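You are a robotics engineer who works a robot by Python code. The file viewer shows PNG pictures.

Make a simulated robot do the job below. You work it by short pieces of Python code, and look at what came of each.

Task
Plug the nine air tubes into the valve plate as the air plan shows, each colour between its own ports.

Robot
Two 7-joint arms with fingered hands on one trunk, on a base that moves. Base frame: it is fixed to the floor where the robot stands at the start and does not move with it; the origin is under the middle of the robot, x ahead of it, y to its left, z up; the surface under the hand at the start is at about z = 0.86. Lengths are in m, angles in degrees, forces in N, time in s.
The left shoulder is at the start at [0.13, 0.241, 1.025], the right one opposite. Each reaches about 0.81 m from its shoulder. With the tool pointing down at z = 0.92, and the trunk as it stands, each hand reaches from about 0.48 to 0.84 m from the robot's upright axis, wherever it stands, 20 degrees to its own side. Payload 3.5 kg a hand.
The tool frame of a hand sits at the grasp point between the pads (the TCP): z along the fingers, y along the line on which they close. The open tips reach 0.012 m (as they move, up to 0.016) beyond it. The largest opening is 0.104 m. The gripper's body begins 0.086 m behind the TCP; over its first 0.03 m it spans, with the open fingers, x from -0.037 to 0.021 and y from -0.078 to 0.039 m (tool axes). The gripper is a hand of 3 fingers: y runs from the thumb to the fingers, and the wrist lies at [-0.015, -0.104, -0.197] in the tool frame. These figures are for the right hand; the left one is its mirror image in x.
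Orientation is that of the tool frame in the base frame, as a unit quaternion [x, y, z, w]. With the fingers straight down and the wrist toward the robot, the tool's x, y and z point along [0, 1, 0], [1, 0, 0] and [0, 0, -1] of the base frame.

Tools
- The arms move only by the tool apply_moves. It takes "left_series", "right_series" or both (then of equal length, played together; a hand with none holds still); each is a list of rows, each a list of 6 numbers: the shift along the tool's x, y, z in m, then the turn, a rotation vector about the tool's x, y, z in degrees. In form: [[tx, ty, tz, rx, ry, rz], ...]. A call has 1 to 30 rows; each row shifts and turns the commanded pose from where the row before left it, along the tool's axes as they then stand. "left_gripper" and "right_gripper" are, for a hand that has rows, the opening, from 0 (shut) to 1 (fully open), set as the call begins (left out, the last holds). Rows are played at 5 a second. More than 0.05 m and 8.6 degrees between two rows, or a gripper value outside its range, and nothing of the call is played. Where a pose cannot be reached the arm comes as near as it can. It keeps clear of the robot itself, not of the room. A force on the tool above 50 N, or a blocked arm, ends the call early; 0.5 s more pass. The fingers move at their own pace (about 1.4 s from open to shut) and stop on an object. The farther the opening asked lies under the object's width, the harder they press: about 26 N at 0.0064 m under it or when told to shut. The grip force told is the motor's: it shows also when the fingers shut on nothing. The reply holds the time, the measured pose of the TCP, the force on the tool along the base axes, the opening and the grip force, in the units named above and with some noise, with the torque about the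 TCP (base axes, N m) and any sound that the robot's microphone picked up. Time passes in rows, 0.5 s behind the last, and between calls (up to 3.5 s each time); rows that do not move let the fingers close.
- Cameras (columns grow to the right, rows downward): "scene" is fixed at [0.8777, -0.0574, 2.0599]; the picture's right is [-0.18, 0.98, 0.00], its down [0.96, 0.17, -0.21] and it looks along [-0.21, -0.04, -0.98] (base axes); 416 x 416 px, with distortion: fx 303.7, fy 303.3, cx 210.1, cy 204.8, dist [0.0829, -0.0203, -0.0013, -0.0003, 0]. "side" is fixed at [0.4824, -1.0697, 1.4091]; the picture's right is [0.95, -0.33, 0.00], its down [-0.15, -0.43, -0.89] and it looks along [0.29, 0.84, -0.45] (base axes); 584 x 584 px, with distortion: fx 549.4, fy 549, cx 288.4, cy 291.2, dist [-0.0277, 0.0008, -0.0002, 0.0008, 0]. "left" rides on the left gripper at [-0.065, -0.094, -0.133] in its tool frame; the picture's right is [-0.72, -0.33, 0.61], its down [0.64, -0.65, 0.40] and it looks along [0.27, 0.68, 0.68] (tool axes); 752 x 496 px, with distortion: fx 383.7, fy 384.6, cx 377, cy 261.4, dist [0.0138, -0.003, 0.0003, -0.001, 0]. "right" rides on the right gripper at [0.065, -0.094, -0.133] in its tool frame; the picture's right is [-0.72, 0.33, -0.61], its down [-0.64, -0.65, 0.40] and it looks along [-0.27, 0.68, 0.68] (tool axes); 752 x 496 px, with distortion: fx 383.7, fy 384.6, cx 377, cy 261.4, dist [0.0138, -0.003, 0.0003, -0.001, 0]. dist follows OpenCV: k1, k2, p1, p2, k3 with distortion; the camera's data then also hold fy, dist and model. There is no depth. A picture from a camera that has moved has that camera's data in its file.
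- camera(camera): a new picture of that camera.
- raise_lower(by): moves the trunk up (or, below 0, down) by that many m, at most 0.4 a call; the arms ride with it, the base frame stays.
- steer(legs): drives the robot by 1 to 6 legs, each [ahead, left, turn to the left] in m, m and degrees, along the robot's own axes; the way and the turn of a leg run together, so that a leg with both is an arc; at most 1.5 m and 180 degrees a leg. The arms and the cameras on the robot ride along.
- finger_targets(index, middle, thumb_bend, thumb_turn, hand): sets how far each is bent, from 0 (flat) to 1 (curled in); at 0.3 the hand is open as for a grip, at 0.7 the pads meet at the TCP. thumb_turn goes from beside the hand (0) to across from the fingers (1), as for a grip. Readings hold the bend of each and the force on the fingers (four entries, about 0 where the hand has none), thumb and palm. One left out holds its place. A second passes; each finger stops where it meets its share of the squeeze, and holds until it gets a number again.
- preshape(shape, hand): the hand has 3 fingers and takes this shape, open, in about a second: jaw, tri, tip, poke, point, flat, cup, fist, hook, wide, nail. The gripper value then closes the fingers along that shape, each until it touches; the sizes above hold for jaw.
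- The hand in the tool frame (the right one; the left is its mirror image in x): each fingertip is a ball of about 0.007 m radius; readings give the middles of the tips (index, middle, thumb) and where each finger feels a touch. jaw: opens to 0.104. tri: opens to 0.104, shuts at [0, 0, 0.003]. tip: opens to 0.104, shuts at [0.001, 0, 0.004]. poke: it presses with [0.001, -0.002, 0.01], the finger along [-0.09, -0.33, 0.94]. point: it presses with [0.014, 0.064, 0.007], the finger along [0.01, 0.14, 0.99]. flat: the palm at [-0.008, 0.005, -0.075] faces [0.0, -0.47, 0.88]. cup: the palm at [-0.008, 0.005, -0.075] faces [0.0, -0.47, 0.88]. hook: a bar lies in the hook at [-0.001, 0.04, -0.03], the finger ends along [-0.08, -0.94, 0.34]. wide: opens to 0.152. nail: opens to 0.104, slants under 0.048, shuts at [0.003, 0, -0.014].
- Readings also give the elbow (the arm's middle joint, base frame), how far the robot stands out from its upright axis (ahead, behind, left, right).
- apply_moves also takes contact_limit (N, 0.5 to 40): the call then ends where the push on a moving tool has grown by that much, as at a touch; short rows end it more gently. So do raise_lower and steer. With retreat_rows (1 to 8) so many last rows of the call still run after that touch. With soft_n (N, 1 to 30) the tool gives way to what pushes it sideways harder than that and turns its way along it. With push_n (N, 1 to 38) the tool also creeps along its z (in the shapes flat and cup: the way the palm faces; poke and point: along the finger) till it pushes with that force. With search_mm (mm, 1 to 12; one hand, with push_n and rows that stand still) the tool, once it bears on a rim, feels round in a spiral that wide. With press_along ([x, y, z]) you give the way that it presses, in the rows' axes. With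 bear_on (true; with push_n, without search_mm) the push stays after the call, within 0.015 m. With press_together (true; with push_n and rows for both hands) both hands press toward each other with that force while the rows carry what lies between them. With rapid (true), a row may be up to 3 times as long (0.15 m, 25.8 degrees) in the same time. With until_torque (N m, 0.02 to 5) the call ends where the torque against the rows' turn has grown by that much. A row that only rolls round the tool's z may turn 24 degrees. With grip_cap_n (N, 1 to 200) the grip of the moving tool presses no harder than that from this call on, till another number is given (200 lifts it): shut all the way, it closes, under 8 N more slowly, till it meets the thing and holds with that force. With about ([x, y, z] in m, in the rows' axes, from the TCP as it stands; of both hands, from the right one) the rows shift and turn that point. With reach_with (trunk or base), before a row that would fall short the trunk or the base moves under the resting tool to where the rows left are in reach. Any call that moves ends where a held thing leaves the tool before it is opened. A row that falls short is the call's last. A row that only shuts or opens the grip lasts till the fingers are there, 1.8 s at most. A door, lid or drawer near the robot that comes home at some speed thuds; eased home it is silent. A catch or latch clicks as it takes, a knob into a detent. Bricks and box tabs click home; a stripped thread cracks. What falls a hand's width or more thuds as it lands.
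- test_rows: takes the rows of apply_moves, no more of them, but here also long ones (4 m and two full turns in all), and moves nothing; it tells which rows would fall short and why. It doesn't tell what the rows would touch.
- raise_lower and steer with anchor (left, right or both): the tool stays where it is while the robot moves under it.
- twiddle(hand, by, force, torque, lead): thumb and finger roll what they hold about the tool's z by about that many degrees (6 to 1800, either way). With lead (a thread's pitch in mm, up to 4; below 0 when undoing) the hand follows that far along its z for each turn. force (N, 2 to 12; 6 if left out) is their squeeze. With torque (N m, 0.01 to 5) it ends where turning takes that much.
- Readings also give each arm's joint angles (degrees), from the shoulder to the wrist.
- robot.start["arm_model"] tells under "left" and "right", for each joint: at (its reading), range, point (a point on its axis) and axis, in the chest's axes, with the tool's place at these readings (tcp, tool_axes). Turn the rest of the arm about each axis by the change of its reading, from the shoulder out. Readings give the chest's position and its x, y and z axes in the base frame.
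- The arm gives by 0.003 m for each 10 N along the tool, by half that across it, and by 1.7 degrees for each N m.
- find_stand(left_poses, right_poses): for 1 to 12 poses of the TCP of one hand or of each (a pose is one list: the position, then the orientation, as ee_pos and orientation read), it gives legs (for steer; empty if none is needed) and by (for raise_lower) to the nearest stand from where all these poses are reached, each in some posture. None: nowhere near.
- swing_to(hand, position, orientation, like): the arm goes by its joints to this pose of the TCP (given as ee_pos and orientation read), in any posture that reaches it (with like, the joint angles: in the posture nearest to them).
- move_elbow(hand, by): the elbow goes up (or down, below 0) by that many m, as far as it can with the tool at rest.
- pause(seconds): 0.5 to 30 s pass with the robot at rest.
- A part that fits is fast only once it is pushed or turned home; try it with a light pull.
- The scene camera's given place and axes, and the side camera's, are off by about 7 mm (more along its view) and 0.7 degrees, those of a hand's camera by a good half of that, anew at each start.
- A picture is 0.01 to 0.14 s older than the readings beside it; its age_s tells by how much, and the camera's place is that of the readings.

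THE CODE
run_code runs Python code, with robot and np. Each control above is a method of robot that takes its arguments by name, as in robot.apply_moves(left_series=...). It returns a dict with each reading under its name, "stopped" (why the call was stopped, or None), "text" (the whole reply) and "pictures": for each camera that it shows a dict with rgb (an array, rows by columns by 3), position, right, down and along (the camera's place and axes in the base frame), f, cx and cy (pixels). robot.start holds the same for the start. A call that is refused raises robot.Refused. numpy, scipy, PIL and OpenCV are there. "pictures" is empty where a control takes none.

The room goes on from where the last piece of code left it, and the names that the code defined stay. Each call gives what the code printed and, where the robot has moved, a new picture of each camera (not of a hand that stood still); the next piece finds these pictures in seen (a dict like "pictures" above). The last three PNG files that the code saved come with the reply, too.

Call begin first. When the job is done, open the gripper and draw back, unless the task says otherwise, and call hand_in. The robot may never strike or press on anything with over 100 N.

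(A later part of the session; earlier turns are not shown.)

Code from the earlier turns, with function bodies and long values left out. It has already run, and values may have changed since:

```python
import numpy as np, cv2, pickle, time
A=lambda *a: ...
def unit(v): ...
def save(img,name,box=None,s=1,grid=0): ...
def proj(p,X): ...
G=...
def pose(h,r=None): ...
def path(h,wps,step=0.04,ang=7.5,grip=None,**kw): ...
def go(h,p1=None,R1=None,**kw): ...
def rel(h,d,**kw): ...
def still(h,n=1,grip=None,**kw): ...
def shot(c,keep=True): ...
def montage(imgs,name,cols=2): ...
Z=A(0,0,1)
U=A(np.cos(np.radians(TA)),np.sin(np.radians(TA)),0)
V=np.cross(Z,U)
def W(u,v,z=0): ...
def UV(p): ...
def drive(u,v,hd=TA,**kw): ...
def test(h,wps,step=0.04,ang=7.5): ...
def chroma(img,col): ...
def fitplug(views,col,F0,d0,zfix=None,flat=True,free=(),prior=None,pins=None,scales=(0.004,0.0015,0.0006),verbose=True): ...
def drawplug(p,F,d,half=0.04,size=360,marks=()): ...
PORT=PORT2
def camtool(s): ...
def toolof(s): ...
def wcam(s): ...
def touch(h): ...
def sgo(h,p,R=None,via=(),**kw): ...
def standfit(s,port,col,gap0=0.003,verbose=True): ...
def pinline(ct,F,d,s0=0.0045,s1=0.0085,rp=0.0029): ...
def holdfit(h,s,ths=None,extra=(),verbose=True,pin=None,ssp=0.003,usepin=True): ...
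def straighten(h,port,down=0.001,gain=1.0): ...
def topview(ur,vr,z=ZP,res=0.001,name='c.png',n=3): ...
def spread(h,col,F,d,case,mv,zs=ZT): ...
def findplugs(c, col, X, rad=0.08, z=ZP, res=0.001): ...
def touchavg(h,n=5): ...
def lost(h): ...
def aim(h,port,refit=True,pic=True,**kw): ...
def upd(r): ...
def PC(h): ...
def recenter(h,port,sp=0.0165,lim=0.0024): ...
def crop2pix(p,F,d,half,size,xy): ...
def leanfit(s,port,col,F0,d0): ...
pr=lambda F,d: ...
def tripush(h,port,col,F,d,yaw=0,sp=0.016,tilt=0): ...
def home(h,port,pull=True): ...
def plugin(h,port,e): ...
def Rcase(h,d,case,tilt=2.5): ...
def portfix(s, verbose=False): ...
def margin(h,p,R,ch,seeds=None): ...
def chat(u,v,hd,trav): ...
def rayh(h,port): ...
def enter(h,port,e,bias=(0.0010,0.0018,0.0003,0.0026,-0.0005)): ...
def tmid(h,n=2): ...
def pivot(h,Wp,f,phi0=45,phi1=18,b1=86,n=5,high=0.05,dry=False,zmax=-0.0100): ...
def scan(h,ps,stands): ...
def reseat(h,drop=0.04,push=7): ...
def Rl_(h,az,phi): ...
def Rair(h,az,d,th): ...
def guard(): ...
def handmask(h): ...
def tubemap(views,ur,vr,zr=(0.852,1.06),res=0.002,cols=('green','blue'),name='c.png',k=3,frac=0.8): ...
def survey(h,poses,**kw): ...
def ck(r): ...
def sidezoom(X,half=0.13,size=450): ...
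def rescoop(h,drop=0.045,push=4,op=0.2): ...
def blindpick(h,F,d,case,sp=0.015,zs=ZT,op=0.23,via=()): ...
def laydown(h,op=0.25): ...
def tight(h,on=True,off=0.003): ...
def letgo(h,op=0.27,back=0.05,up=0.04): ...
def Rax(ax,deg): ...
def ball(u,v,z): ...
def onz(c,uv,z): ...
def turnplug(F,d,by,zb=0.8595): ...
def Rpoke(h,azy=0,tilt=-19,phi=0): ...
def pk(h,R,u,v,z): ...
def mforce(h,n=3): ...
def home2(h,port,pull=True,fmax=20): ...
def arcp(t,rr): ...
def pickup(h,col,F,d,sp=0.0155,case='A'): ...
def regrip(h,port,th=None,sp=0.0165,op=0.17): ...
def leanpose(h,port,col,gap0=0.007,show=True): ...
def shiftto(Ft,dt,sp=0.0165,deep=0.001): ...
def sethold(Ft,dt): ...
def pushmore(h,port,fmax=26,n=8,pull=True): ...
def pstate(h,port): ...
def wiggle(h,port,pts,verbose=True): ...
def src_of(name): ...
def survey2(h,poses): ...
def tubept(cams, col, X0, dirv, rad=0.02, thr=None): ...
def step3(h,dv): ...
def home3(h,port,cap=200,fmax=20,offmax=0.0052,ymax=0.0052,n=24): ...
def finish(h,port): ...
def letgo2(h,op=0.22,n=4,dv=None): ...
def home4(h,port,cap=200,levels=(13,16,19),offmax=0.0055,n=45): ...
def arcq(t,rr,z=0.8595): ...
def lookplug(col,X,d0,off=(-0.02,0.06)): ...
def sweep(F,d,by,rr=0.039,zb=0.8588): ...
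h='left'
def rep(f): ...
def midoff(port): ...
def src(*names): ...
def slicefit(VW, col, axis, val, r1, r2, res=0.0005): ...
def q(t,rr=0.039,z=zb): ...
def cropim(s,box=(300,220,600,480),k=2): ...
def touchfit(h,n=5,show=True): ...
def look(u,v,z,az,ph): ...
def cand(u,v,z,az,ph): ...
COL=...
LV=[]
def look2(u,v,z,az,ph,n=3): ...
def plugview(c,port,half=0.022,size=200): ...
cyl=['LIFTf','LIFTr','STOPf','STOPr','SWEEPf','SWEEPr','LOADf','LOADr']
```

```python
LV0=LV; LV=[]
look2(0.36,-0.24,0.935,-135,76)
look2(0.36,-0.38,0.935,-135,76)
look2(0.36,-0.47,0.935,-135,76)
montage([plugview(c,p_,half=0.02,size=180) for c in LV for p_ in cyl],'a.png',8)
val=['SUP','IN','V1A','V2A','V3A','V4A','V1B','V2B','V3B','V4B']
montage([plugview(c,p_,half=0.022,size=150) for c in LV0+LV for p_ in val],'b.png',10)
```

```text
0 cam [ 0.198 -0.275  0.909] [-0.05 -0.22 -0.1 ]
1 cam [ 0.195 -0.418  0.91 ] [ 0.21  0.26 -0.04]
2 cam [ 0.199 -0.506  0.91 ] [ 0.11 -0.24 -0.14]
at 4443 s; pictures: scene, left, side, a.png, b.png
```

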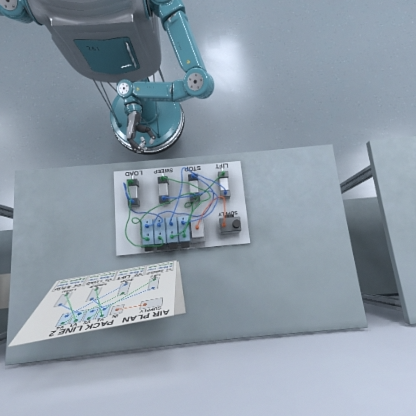

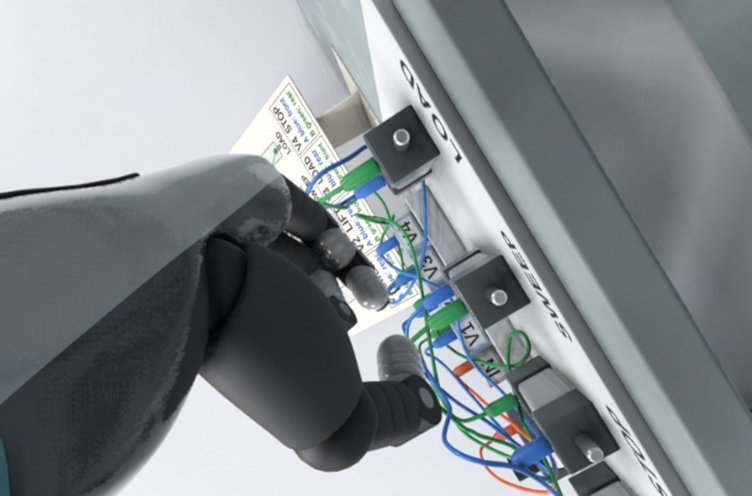

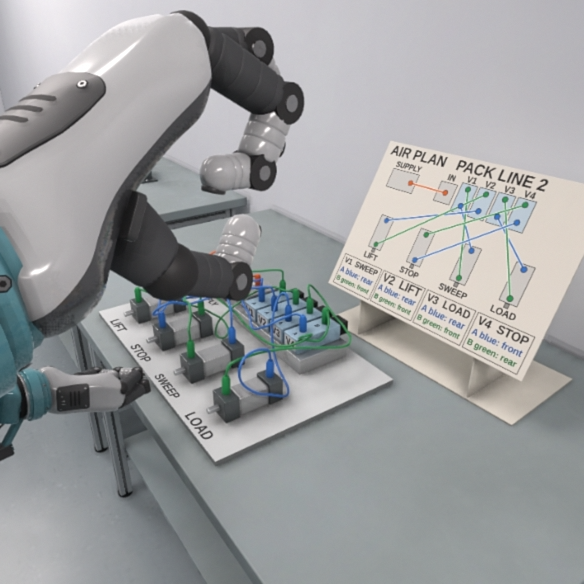

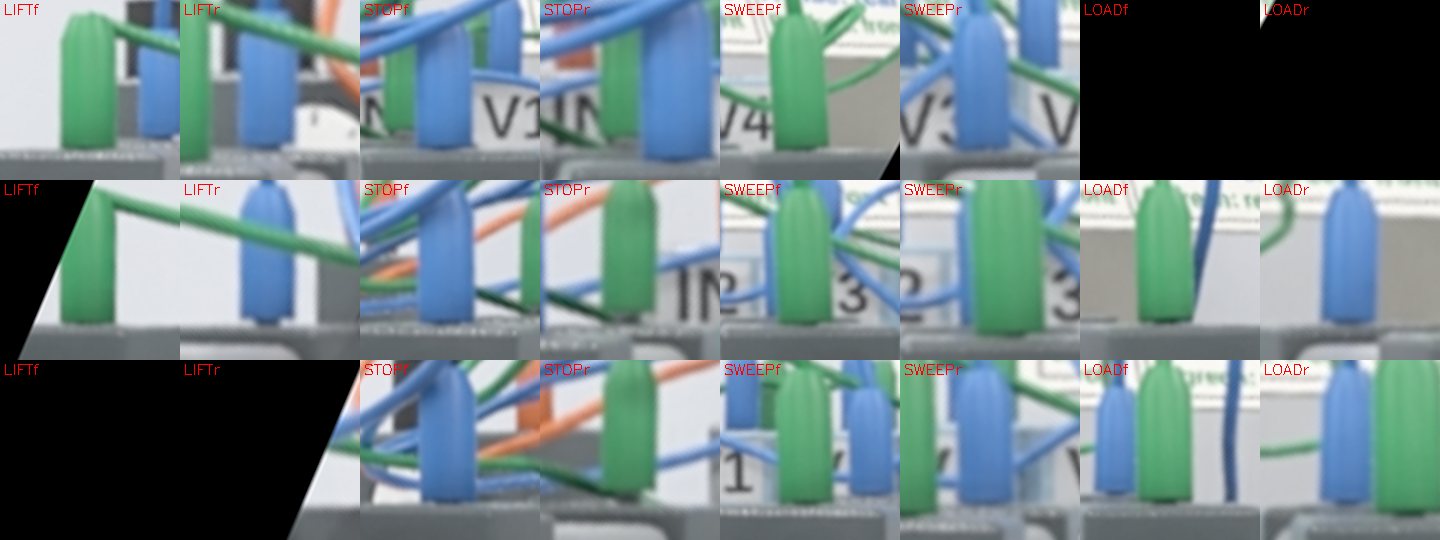

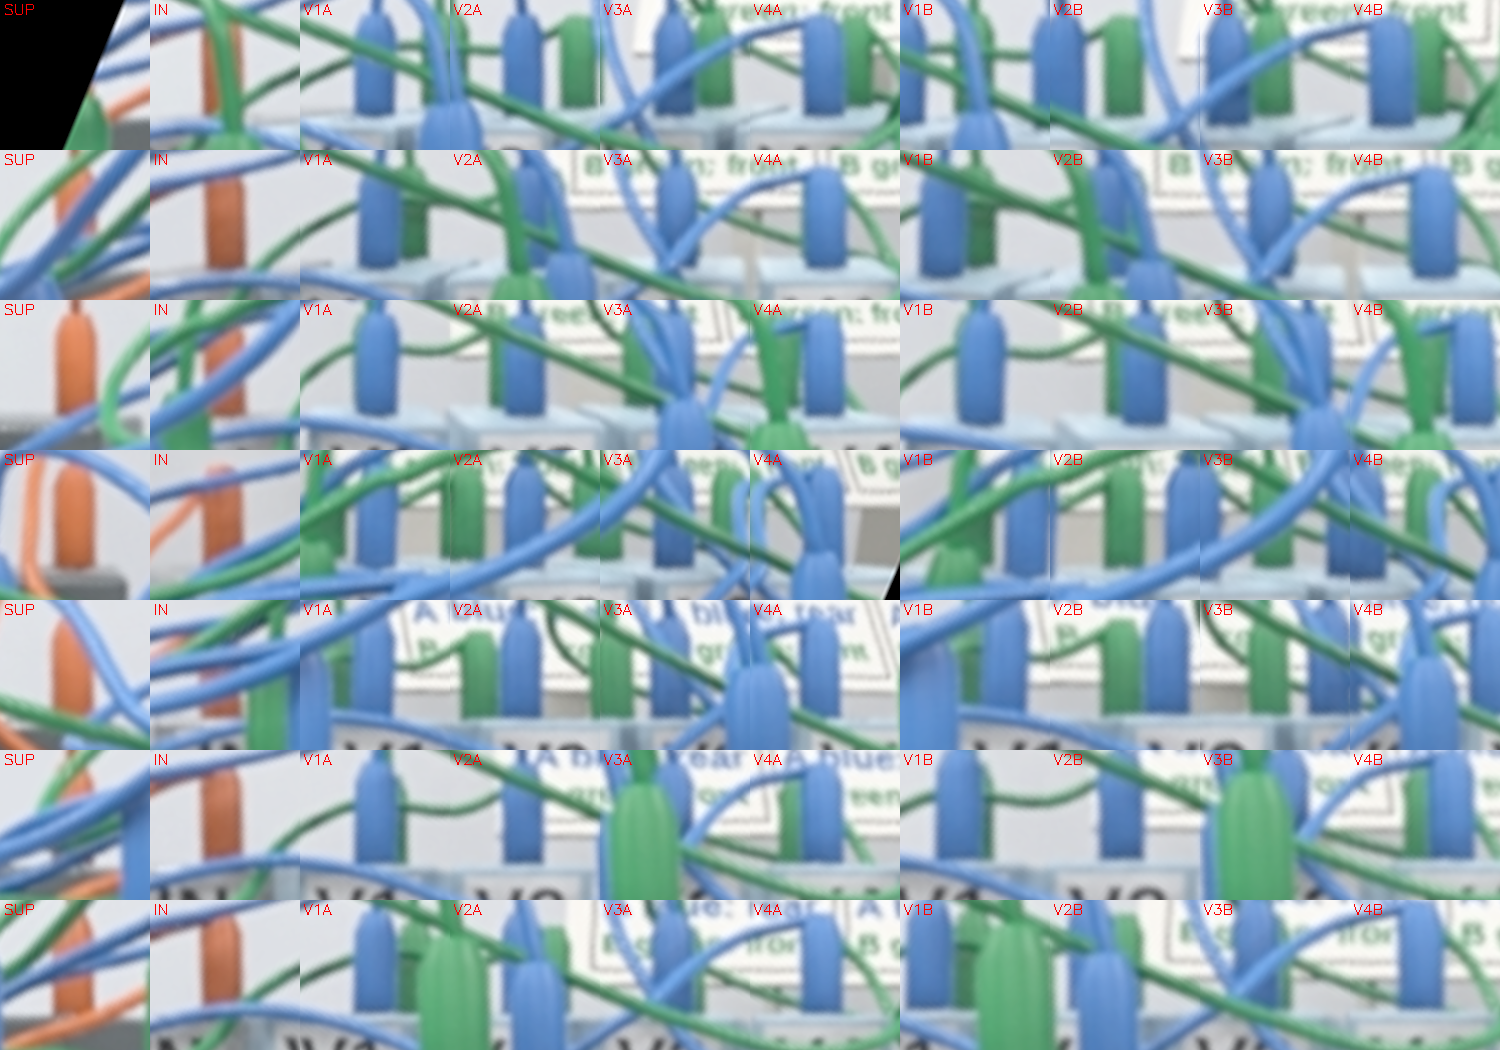

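```python
def gapfit(c,port):
    X=PORT[port]; uv=proj(c,np.array([X,X+Z*0.03]))
    if (uv<15).any() or (uv[:,0]>737).any() or (uv[:,1]>481).any(): return None
    pr_=lambda F,d:np.r_[(F+d*(F[2]-X[2])-X)[:2]/0.001,d[:2]/0.02]
    r=fitplug([c],COL[port],X+Z*0.001,-Z,flat=False,prior=pr_,scales=(0.0015,0.001,0.0006),verbose=False)
    return None if r is None else (r[0][2]-X[2])*1000
for p_ in cyl+val:
    g=[gapfit(c,p_) for c in LV0+LV]; print(p_.ljust(7),' '.join('  -- ' if x is None else '%5.1f'%x for x in g),' med %.1f'%np.median([x for x in g if x is not None]))
montage([plugview(LV[1],p_,half=0.02,size=360) for p_ in ('LIFTr','STOPr','LOADf','SWEEPf')],'a.png',4)
sgo(h,W(0.36,-0.45,1.10),Rl_(h,-125,55),step=0.025,ang=6)
drive(-0.02,-0.50,anchor='left')
VW=survey2(h,[(0.52,-0.33,1.09,-110,35),(0.56,-0.30,1.08,-150,20),(0.58,-0.30,1.08,-70,15)])
save(VW[0]['rgb'],'b.png'); save(VW[1]['rgb'],'c.png')
```

```text
LIFTf     --    --    0.6  -0.0  -0.7   --    --   med -0.0
LIFTr     --    --    0.8   0.0  -0.4   0.7   --   med 0.4
STOPf     --   -0.4   0.6  -0.2  -0.5   0.8   1.0  med 0.2
STOPr     --    1.0   2.3   1.8   1.5   2.1   2.3  med 1.9
SWEEPf    0.6  -0.6   0.5   --   -0.8   0.3   0.6  med 0.4
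SWEEPr    0.3  -0.2   0.5   --   -0.7   0.9   0.6  med 0.4
LOADf     1.5   0.1   --    --    --    0.8   0.8  med 0.8
LOADr     0.6  -0.4   0.3   --    --    0.5   0.2  med 0.3
SUP       --   -2.3  -0.2  -0.5   0.8  -5.3  -5.4  med -1.4
IN        1.3   0.3   0.6   3.3   0.0   3.7  -1.7  med 0.6
V1A       0.4  -0.1  -2.9  -1.9  -3.0  -2.5  -3.0  med -2.5
V2A      -1.2   0.9   0.6  -1.8  -0.1   1.4  -1.3  med -0.1
V3A       0.9  -2.2   0.2   0.4   0.1  -2.7   1.8  med 0.2
V4A       0.9   0.1   0.7  -1.7   0.1   1.5   1.5  med 0.7
V1B      -1.3   0.9   1.0   0.0   5.2   0.5  -0.5  med 0.5
V2B       0.8  -2.5   1.3   0.6   1.0   4.0  -4.1  med 0.8
V3B       1.1   8.8   1.4   0.3   1.0 -11.3  -4.2  med 1.0
V4B       1.1   1.0  -0.9  -0.1  -1.3   2.6   1.1  med 1.0
base [-0.0461 -0.5155] 15.5
at 4457 s; pictures: scene, right, left, side, a.png, b.png, c.png
```

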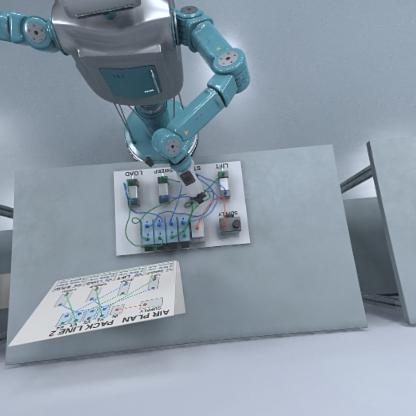

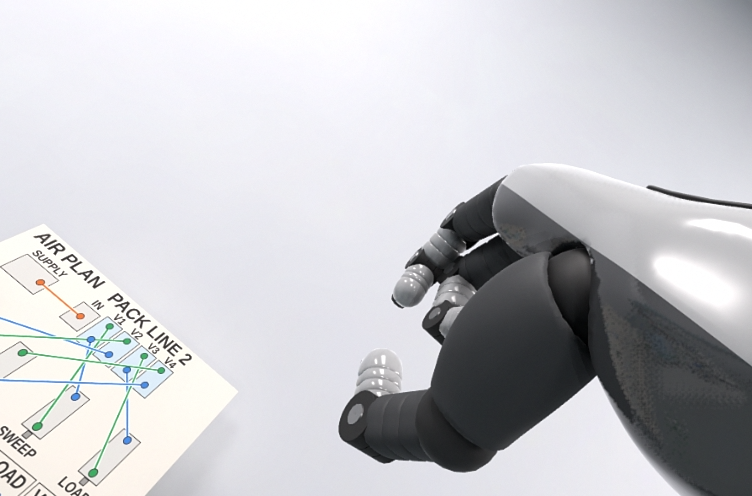

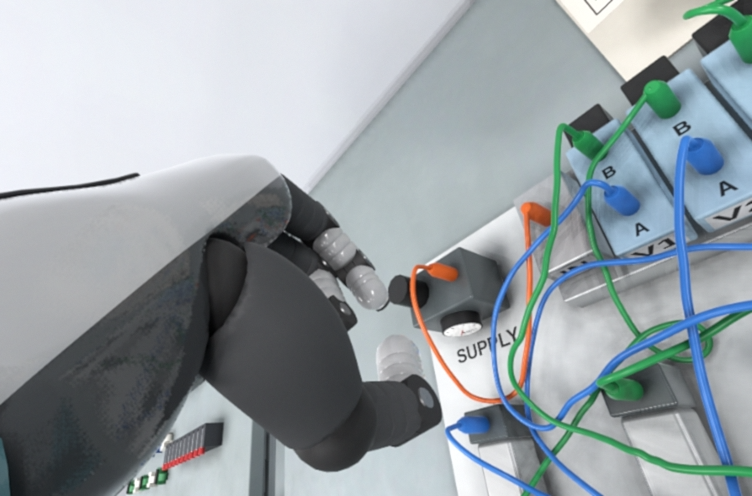

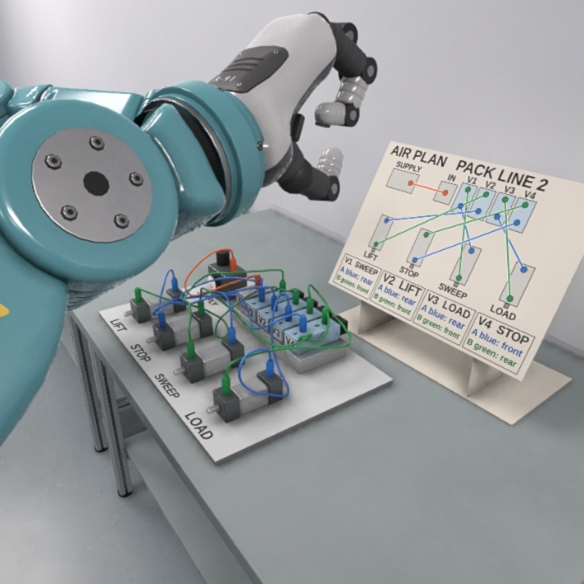

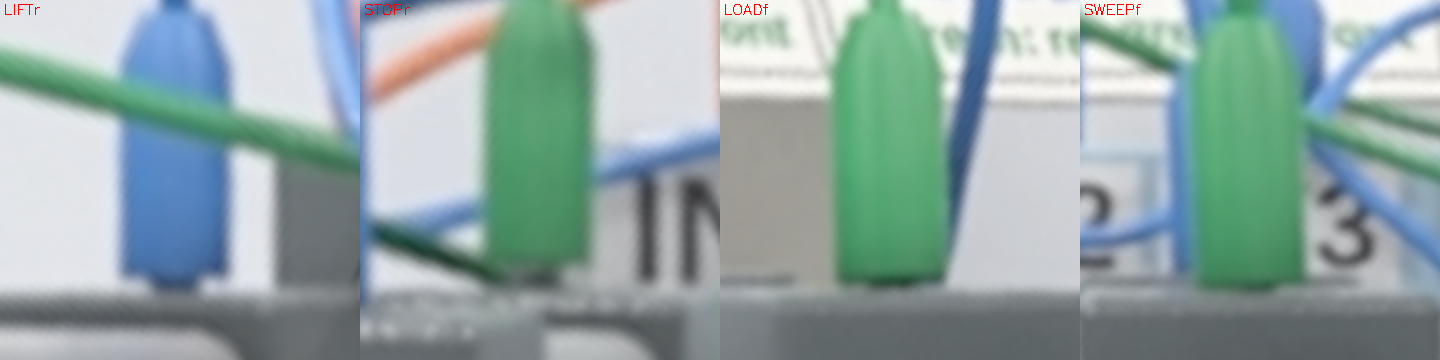

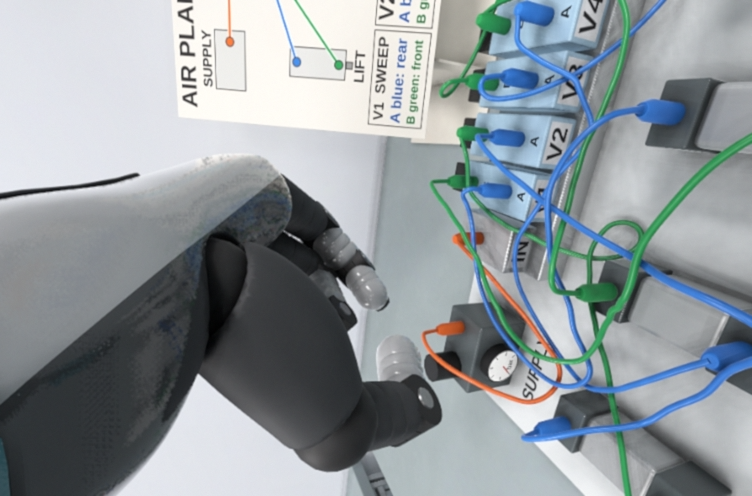

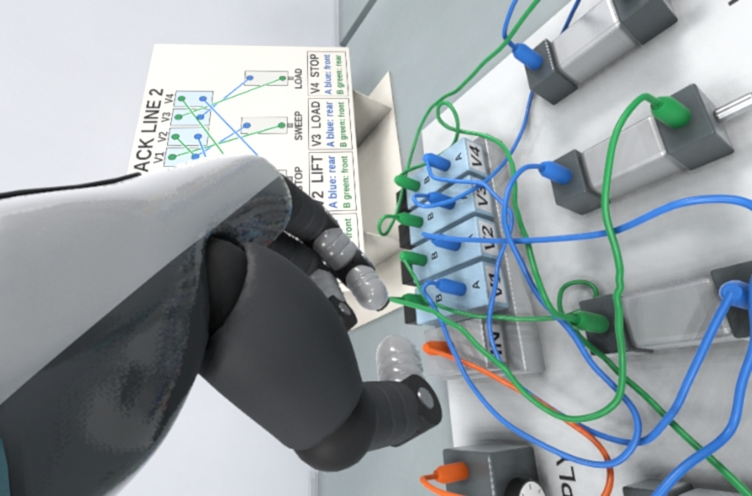

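```python
from scipy import ndimage as ndi
def slicepeaks(VW,col,axis,val,r1,r2,res=0.0007,thr=0.55):
    a=np.arange(r1[0],r1[1],res); z=np.arange(r2[0],r2[1],res); AA,ZZ=np.meshgrid(a,z,indexing='ij')
    P=(U*AA[...,None]+V*val if axis=='v' else V*AA[...,None]+U*val)+Z*ZZ[...,None]; S=np.ones(AA.shape)
    for c in VW:
        ch=c.get('_ch'+col)
        if ch is None: ch=c['_ch'+col]=cv2.GaussianBlur(np.clip(chroma(c['rgb'],col)/0.25,0,1).astype(np.float32),(0,0),2.0)
        uv=proj(c,P.reshape(-1,3)).astype(np.float32).reshape(*AA.shape,2)
        S*=cv2.remap(ch,uv[...,0],uv[...,1],cv2.INTER_LINEAR,borderValue=0.6)
    l,n=ndi.label(S>thr); return [(round(float(AA[l==k].mean()),3),round(float(ZZ[l==k].mean()),3),round(float(S[l==k].max()),2)) for k in range(1,n+1)]
VV=VW+[LV0[1],LV0[2]]
for col in ('green','blue'):
    for v in (-0.36,-0.34,-0.318,-0.30,-0.28):
        print(col,v,slicepeaks(VV,col,'v',v,(0.47,0.64),(0.895,1.03),thr=0.25))
print([UV(c['position']).round(3) for c in VW],UV(PORT['STOPr']))
print(G['st'][h+'_shape'])
```

```text
green -0.36 []
green -0.34 [(0.518, 0.953, 0.47), (0.561, 0.963, 0.3)]
green -0.318 [(0.528, 0.943, 0.36), (0.562, 0.913, 0.93)]
green -0.3 [(0.537, 0.931, 0.32)]
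green -0.28 []
blue -0.36 [(0.507, 0.957, 0.78), (0.523, 0.955, 0.5), (0.573, 0.96, 0.73), (0.616, 0.961, 0.26), (0.629, 0.92, 0.58)]
blue -0.34 [(0.637, 0.92, 0.55)]
blue -0.318 [(0.481, 0.915, 0.6)]
blue -0.3 [(0.479, 0.921, 0.46), (0.479, 0.927, 0.32), (0.496, 0.923, 0.53)]
blue -0.28 [(0.49, 0.916, 0.48), (0.511, 0.921, 0.87), (0.553, 0.922, 0.72), (0.557, 0.916, 0.25)]
[array([ 0.394, -0.413,  1.164]), array([ 0.429, -0.273,  1.183]), array([ 0.527, -0.416,  1.189])] [ 0.5588 -0.3188  0.9005]
nail
at 4457 s; pictures: none, as the robot has not moved
```

```python
for col in ('green','blue'):
    for v in (-0.36,-0.34,-0.318,-0.30,-0.28):
        print(col,v,slicepeaks(VW,col,'v',v,(0.47,0.64),(0.895,1.03),thr=0.5))
ims=[]
for c in VW:
    x,y=proj(c,(PORT['STOPr']+Z*0.03)[None])[0].astype(int); im=cv2.copyMakeBorder(c['rgb'],150,150,150,150,cv2.BORDER_CONSTANT)[y+30:y+270,x+30:x+270]
    ims.append(cv2.resize(im,None,fx=2,fy=2,interpolation=cv2.INTER_CUBIC))
montage(ims,'a.png',3)
```

```text
green -0.36 [(0.487, 1.019, 0.58), (0.515, 0.959, 0.92), (0.565, 0.961, 0.84)]
green -0.34 [(0.505, 0.982, 0.5), (0.506, 0.98, 0.5), (0.506, 0.979, 0.5), (0.507, 0.977, 0.51), (0.508, 0.975, 0.51), (0.518, 0.953, 0.93), (0.558, 0.967, 0.87), (0.584, 0.919, 0.67)]
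green -0.318 [(0.528, 0.943, 0.89), (0.562, 0.914, 1.0), (0.619, 0.972, 0.65)]
green -0.3 [(0.526, 0.995, 0.54), (0.537, 0.932, 0.86), (0.561, 0.91, 0.57), (0.602, 0.97, 0.71)]
green -0.28 [(0.547, 0.91, 0.74), (0.545, 0.923, 0.81), (0.591, 0.959, 0.71)]
blue -0.36 [(0.509, 0.957, 0.9), (0.522, 0.956, 0.7), (0.566, 0.991, 0.71), (0.573, 0.962, 0.88), (0.605, 1.001, 0.59), (0.629, 0.92, 0.82)]
blue -0.34 [(0.502, 1.013, 0.53), (0.57, 0.957, 0.53), (0.571, 0.955, 0.51), (0.609, 0.991, 0.57), (0.636, 0.921, 0.85)]
blue -0.318 [(0.481, 0.919, 0.6), (0.638, 0.921, 0.8)]
blue -0.3 [(0.472, 0.996, 0.59), (0.475, 0.946, 0.51), (0.476, 0.943, 0.54), (0.476, 0.939, 0.54), (0.477, 0.936, 0.54), (0.478, 0.933, 0.52), (0.478, 0.93, 0.5), (0.482, 0.914, 0.5), (0.483, 0.911, 0.51), (0.483, 0.908, 0.51), (0.484, 0.905, 0.53), (0.485, 0.902, 0.53), (0.485, 0.899, 0.54), (0.486, 0.896, 0.53), (0.495, 0.927, 0.58), (0.559, 0.933, 0.85)]
blue -0.28 [(0.49, 0.916, 0.59), (0.489, 0.988, 0.57), (0.511, 0.923, 0.91), (0.535, 0.956, 0.58), (0.553, 0.922, 0.81), (0.638, 0.946, 0.63)]
at 4457 s; pictures: a.png
```

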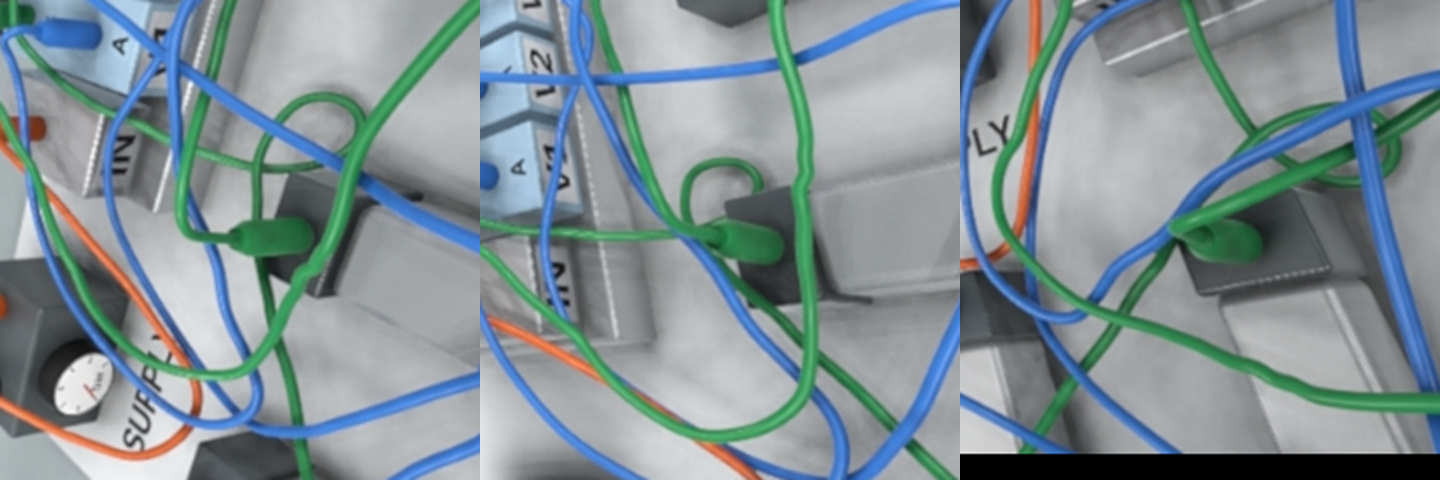

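```python
port='STOPr'
Rt=Rl_(h,-72,0)
sgo(h,PORT[port]+Z*0.13,Rt,step=0.02)
upd(robot.preshape(shape='tip',hand=h)); still(h,4,grip=0.24); touch(h)
sgo(h,PORT[port]+Z*0.085,Rt,step=0.01); still(h,2)
s=shot(h); F,d,c,pp,RR=standfit(s,port,'green',0.002)
save(drawplug(c,F,d,0.05,500),'a.png')
print(test(h,[(PORT[port]+Z*0.01,Rt)])[:300])
```

```text
w 0.0242 ff [0.0, 0.0, 0.0, 0.0, 0.0] F [-0.1, 0.3, -0.5] tips [[0.1, 19.2, 3.7], [0.6, -20.8, 2.7]] touch None
  standing: gap -0.1 mm xy [ 0.1 -0.4] lean [-0.5 -2.1]
every row is in reach
left fingertips at the last pose, as now bent (base frame): [[0.641, -0.146, 0.907], [0.616, -0.151, 0.958], [0.608, -0.168, 0.907]]
at 4463 s; pictures: scene, left, side, a.png
```

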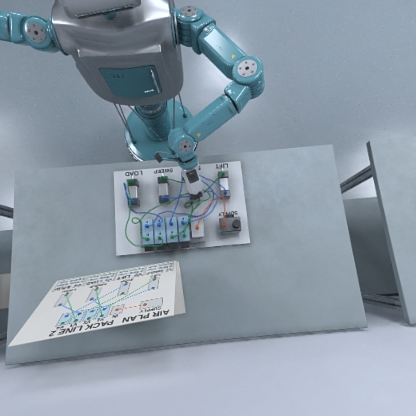

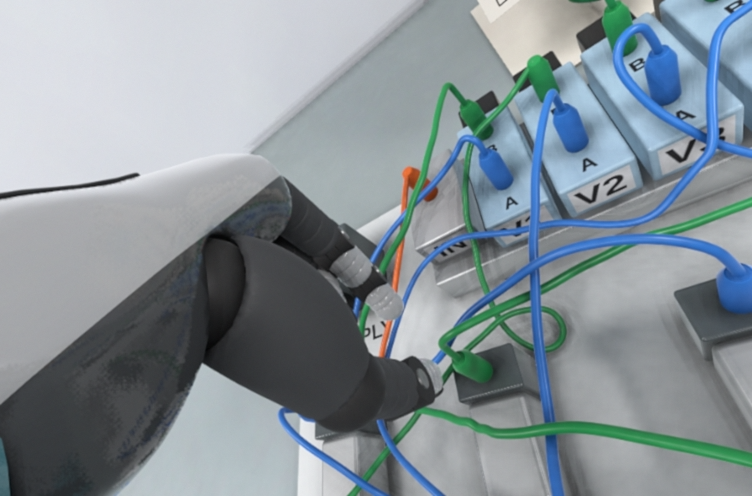

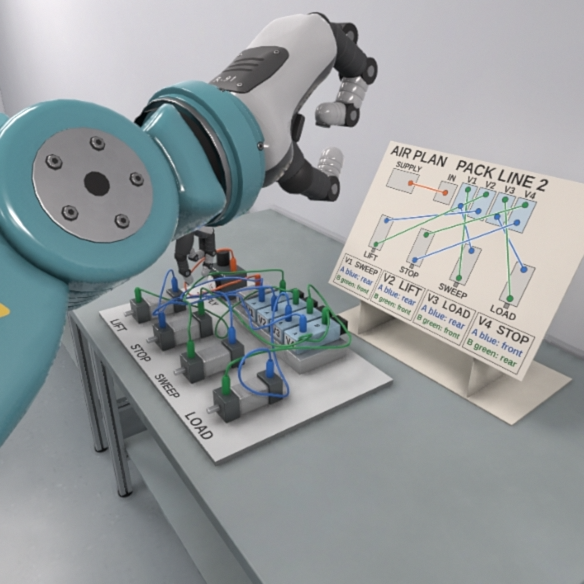

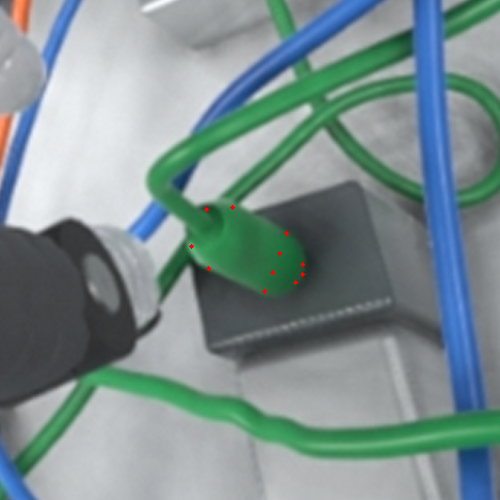

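```python
pt,Rt_=toolof(s); corr0=pose(h)[0]-pp; print(corr0*1000)
tgt=PORT[port]+corr0+Rt@A(-0.0003,0.0012,0)
ims=[]
for dz in (0.055,0.038,0.0185):
    r=go(h,tgt+Z*dz,Rt,step=0.003,contact_limit=3); f=mforce(h)[0]; s=shot(h); ims.append(cropim(s,(300,220,560,460),2))
    print(r['stopped'],UV(f).round(1),(UV(pose(h)[0]-PORT[port])*1000).round(1),G['st'][h+'_finger forces'])
    if r['stopped']: break
montage(ims,'a.png',3)
```

```text
[ 0.143  -0.7216 -0.1325]
None [ 0.2  0.1 -0.1] [ 2.7  0.3 54.7] [0.1, 0.0, 0.0, 0.0, 0.0, 0.0]
None [-0.3 -0.2 -0.3] [ 1.6  0.1 38.6] [0.0, 0.1, 0.0, 0.0, 0.1, 0.1]
None [-0.5 -0.1  0. ] [ 1.4 -2.1 17.3] [0.0, 0.1, 0.0, 0.0, 0.0, 0.0]
at 4471 s; pictures: scene, left, side, a.png
```

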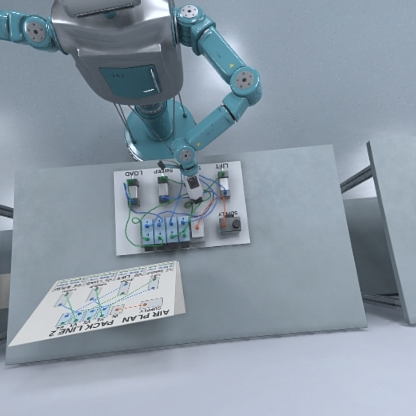

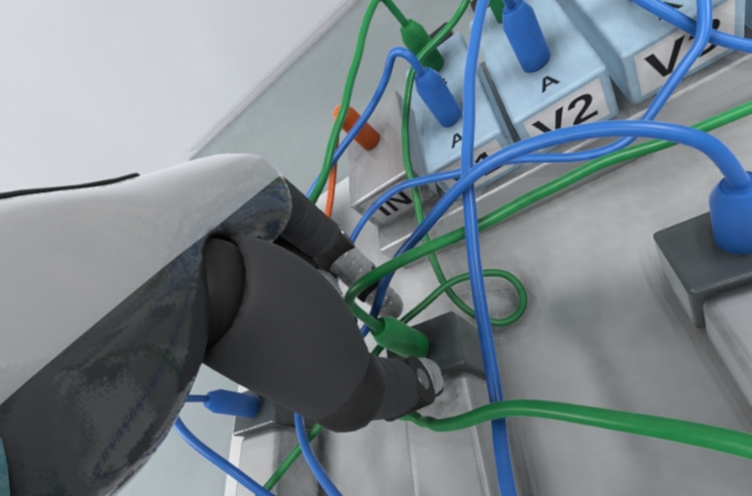

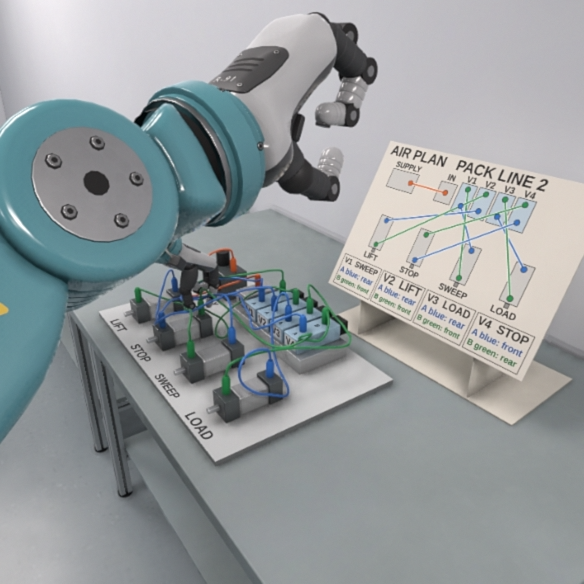

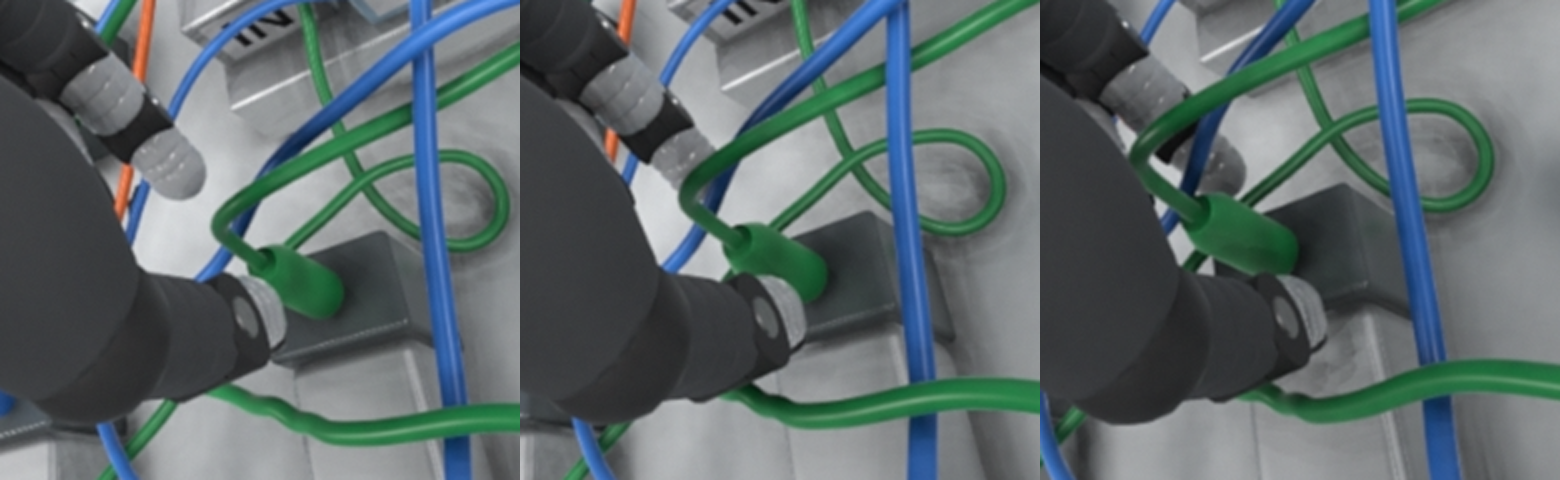

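```python
s=shot(h); ct=camtool(s); pt,Rt_=toolof(s)
F0=Rt_.T@(PORT[port]+Z*0.002-pt); d0=Rt_.T@(-Z)
prior=lambda F,d:np.r_[(F-F0)[2]/0.001,(F-F0)[:2]/0.003,(d-d0)[:2]/0.02]
Ft,dt=fitplug([ct],'green',F0,d0,flat=False,prior=prior,scales=(0.002,0.001,0.0005),verbose=False); print(F0*1000,Ft*1000,dt)
save(drawplug(ct,Ft,dt,0.035,400),'b.png')
mv=Rt_@A(np.clip(Ft[0]-0.0003,-0.003,0.003),np.clip(Ft[1]+0.001,-0.003,0.003),0); print(mv*1000)
rel(h,mv,step=0.001); still(h,2)
still(h,6,grip=0.0,grip_cap_n=6); touch(h); print(UV(mforce(h)[0]))
s=shot(h); save(cropim(s,(320,250,500,420),3),'a.png')
```

```text
[ 1.7663 -0.8412 15.7519] [-0.0777 -1.457  14.5663] [ 0.0171 -0.0069  0.9998]
[-0.172  -0.5674  0.0005]
  w 0.011 ff [5.1, 0.1, 0.0, 0.1, 4.2] F [0.0, 1.1, 0.6] tips [[-1.1, 11.5, 3.7], [-0.4, -12.2, 1.5]] touch [[1.7, 7.3, 3.5], None, [0.3, -5.6, 2.3]]
[ 0.8043 -0.2431  0.01  ]
at 4475 s; pictures: scene, left, side, b.png, a.png
```

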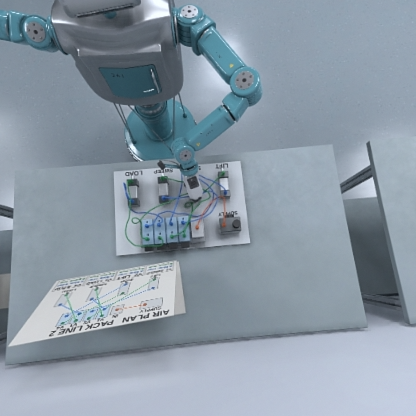

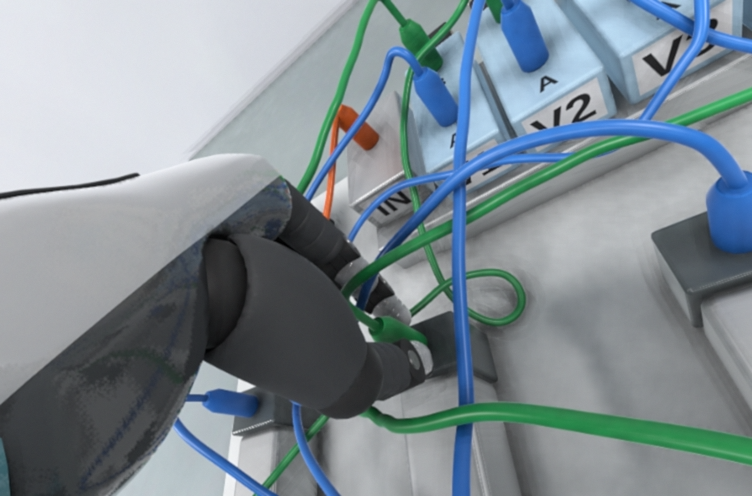

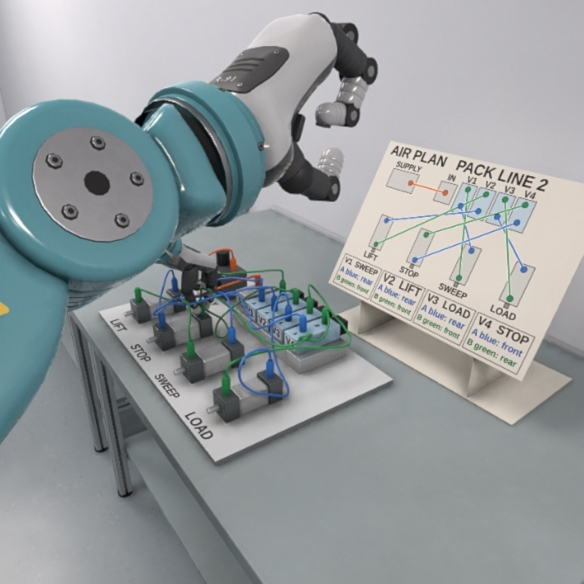

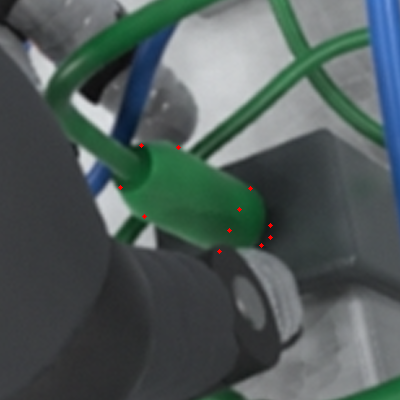

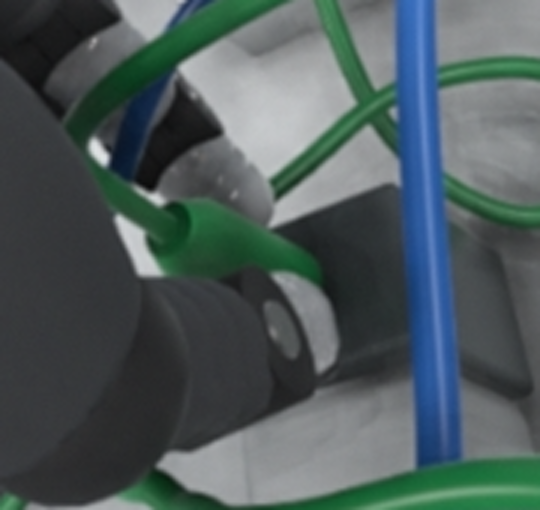

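```python
still(h,3,grip=0.0,grip_cap_n=22); touch(h); f,sn=mforce(h); z0=pose(h)[0][2]; ims=[cropim(shot(h),(350,290,470,390),3)]
def pressdown(fmax=15,n=14):
    global f
    snap=False
    for i in range(n):
        dv=-Z*0.001+np.clip(f*A(1,1,0)*0.00012,-0.0004,0.0004)
        f,sn=step3(h,dv); snap|=sn
        print('  F',UV(f).round(1),'dz %.1f'%((pose(h)[0][2]-z0)*1000),G['st'][h+'_touch'],'SNAP' if sn else '')
        if f[2]>fmax or lost(h): break
    return snap
sn=pressdown(14); ims.append(cropim(shot(h),(350,290,470,390),3)); montage(ims,'a.png',2)
```

```text
w 0.0085 ff [18.5, 0.0, 0.0, 0.1, 17.8] F [1.1, 0.7, 0.3] tips [[-0.6, 10.2, 3.2], [0.2, -10.1, 2.0]] touch [[-0.2, 6.7, 4.4], None, [1.1, -5.9, 2.7]]
  F [0.2 0.2 1.4] dz -0.3 [[-0.0007, 0.0075, 0.0039], None, [0.0017, -0.0057, 0.0027]] 
  F [0.2 0.3 2.7] dz -0.4 [[-0.0007, 0.007, 0.004], None, [0.0011, -0.0058, 0.0021]] 
  F [-0.3  0.5  3.8] dz -0.5 [[-0.0017, 0.0065, 0.0041], None, [0.0001, -0.0062, 0.0022]] 
  F [0.4 0.  5. ] dz -0.8 [[-0.0009, 0.0074, 0.0038], None, [-0.0002, -0.007, 0.0023]] 
  F [-0.9  0.4  7.3] dz -1.0 [[-0.0005, 0.0056, 0.0039], None, [0.0, -0.006, 0.0029]] 
  F [-0.2  0.   8.5] dz -1.6 [[-0.0009, 0.0071, 0.004], None, [0.0001, -0.006, 0.0019]] 
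  F [0.9 0.2 8.8] dz -3.0 [[-0.0007, 0.0069, 0.0039], None, [-0.0006, -0.0056, 0.0015]] 
  F [ 0.6 -0.   8.6] dz -2.0 [[-0.0011, 0.0066, 0.0046], None, [-0.0008, -0.006, 0.0017]] 
  F [0.5 0.4 9.2] dz -3.7 [[-0.0004, 0.0073, 0.0043], None, [-0.0003, -0.0064, 0.002]] 
  F [-0.2  0.5  9.7] dz -4.2 [[-0.0011, 0.0062, 0.0042], None, [-0.0015, -0.0059, 0.0018]] 
  F [-0.4  1.  11.5] dz -2.6 [[-0.0007, 0.0063, 0.0032], None, [-0.0005, -0.0065, 0.0022]] 
  F [-2.2 -0.2 13.4] dz -2.9 [[-0.0012, 0.0058, 0.0031], None, [-0.0006, -0.0056, 0.002]] 
  F [-1.4  0.5 14.8] dz -3.1 [[-0.0003, 0.006, 0.0028], None, [0.0005, -0.0065, 0.0018]]
at 4488 s; pictures: scene, left, side, a.png
```

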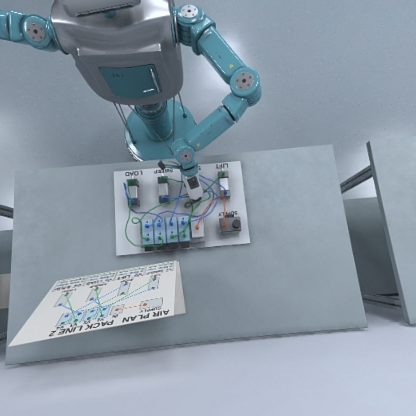

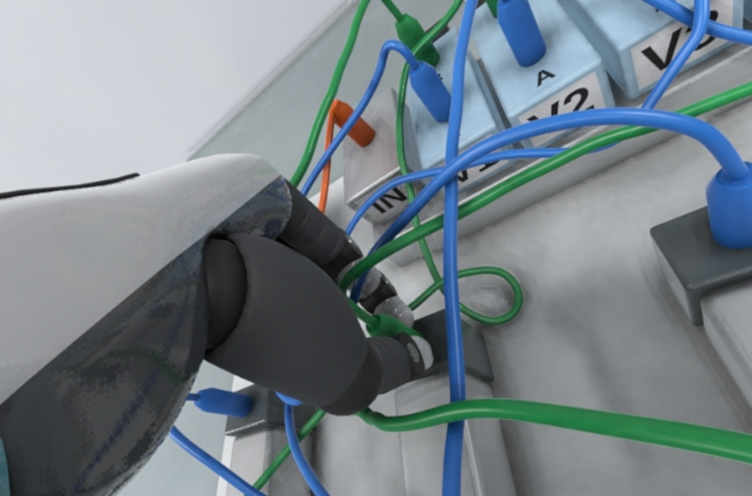

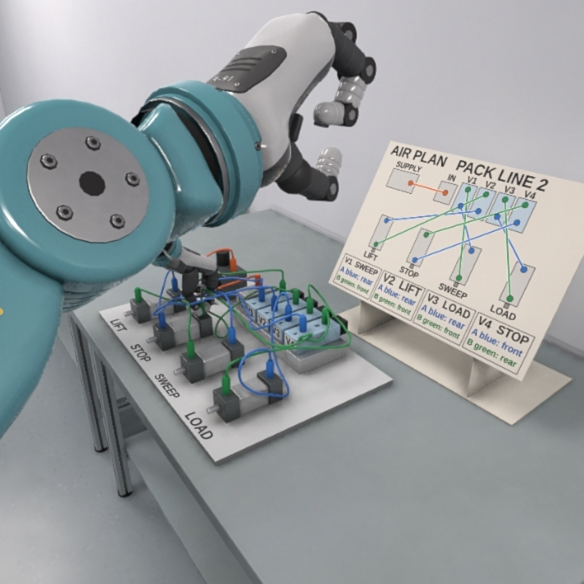

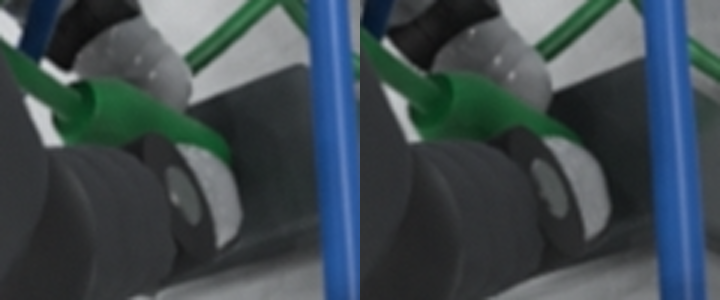

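```python
def unload_pull(fp=-2.5):
    global f
    for k in range(16):
        dv=np.clip(f*A(1,1,0)*0.00015,-0.0005,0.0005); dv[2]=0.002 if f[2]>3 else 0.001
        f,_=step3(h,dv)
        if f[2]<fp: break
    print('  pull',UV(f).round(1),'dz %.1f'%((pose(h)[0][2]-z0)*1000))
    for k in range(4):
        f,_=step3(h,-Z*0.001)
        if f[2]>0.3: break
def slowrise(n=6,op=0.22):
    still(h,3,grip=op); ims=[]
    for k in range(n):
        r=rel(h,Z*(0.010 if k<3 else 0.018),step=0.003,contact_limit=2.0); f=mforce(h)[0]; ims.append(cropim(shot(h),(250,150,752,496),1)); print('  ',UV(pose(h)[0]).round(3),UV(f).round(1))
        if r['stopped'] or f[2]<-1.3: break
    montage(ims,'a.png',3)
unload_pull(); slowrise()
```

```text
pull [ 0.  -0.4 -3.3] dz -0.9
   [ 0.559 -0.32   0.924] [ 0.  -0.2  0. ]
   [ 0.559 -0.32   0.934] [-0.3  0.1 -0. ]
   [ 0.56  -0.32   0.944] [ 0.1 -0.1  0.4]
   [ 0.559 -0.319  0.963] [ 0.1 -0.   0. ]
   [ 0.559 -0.32   0.98 ] [-0.4 -0.3 -0.1]
   [ 0.56  -0.319  0.999] [-0.3  0.  -0.1]
at 4516 s; pictures: scene, left, side, a.png
```

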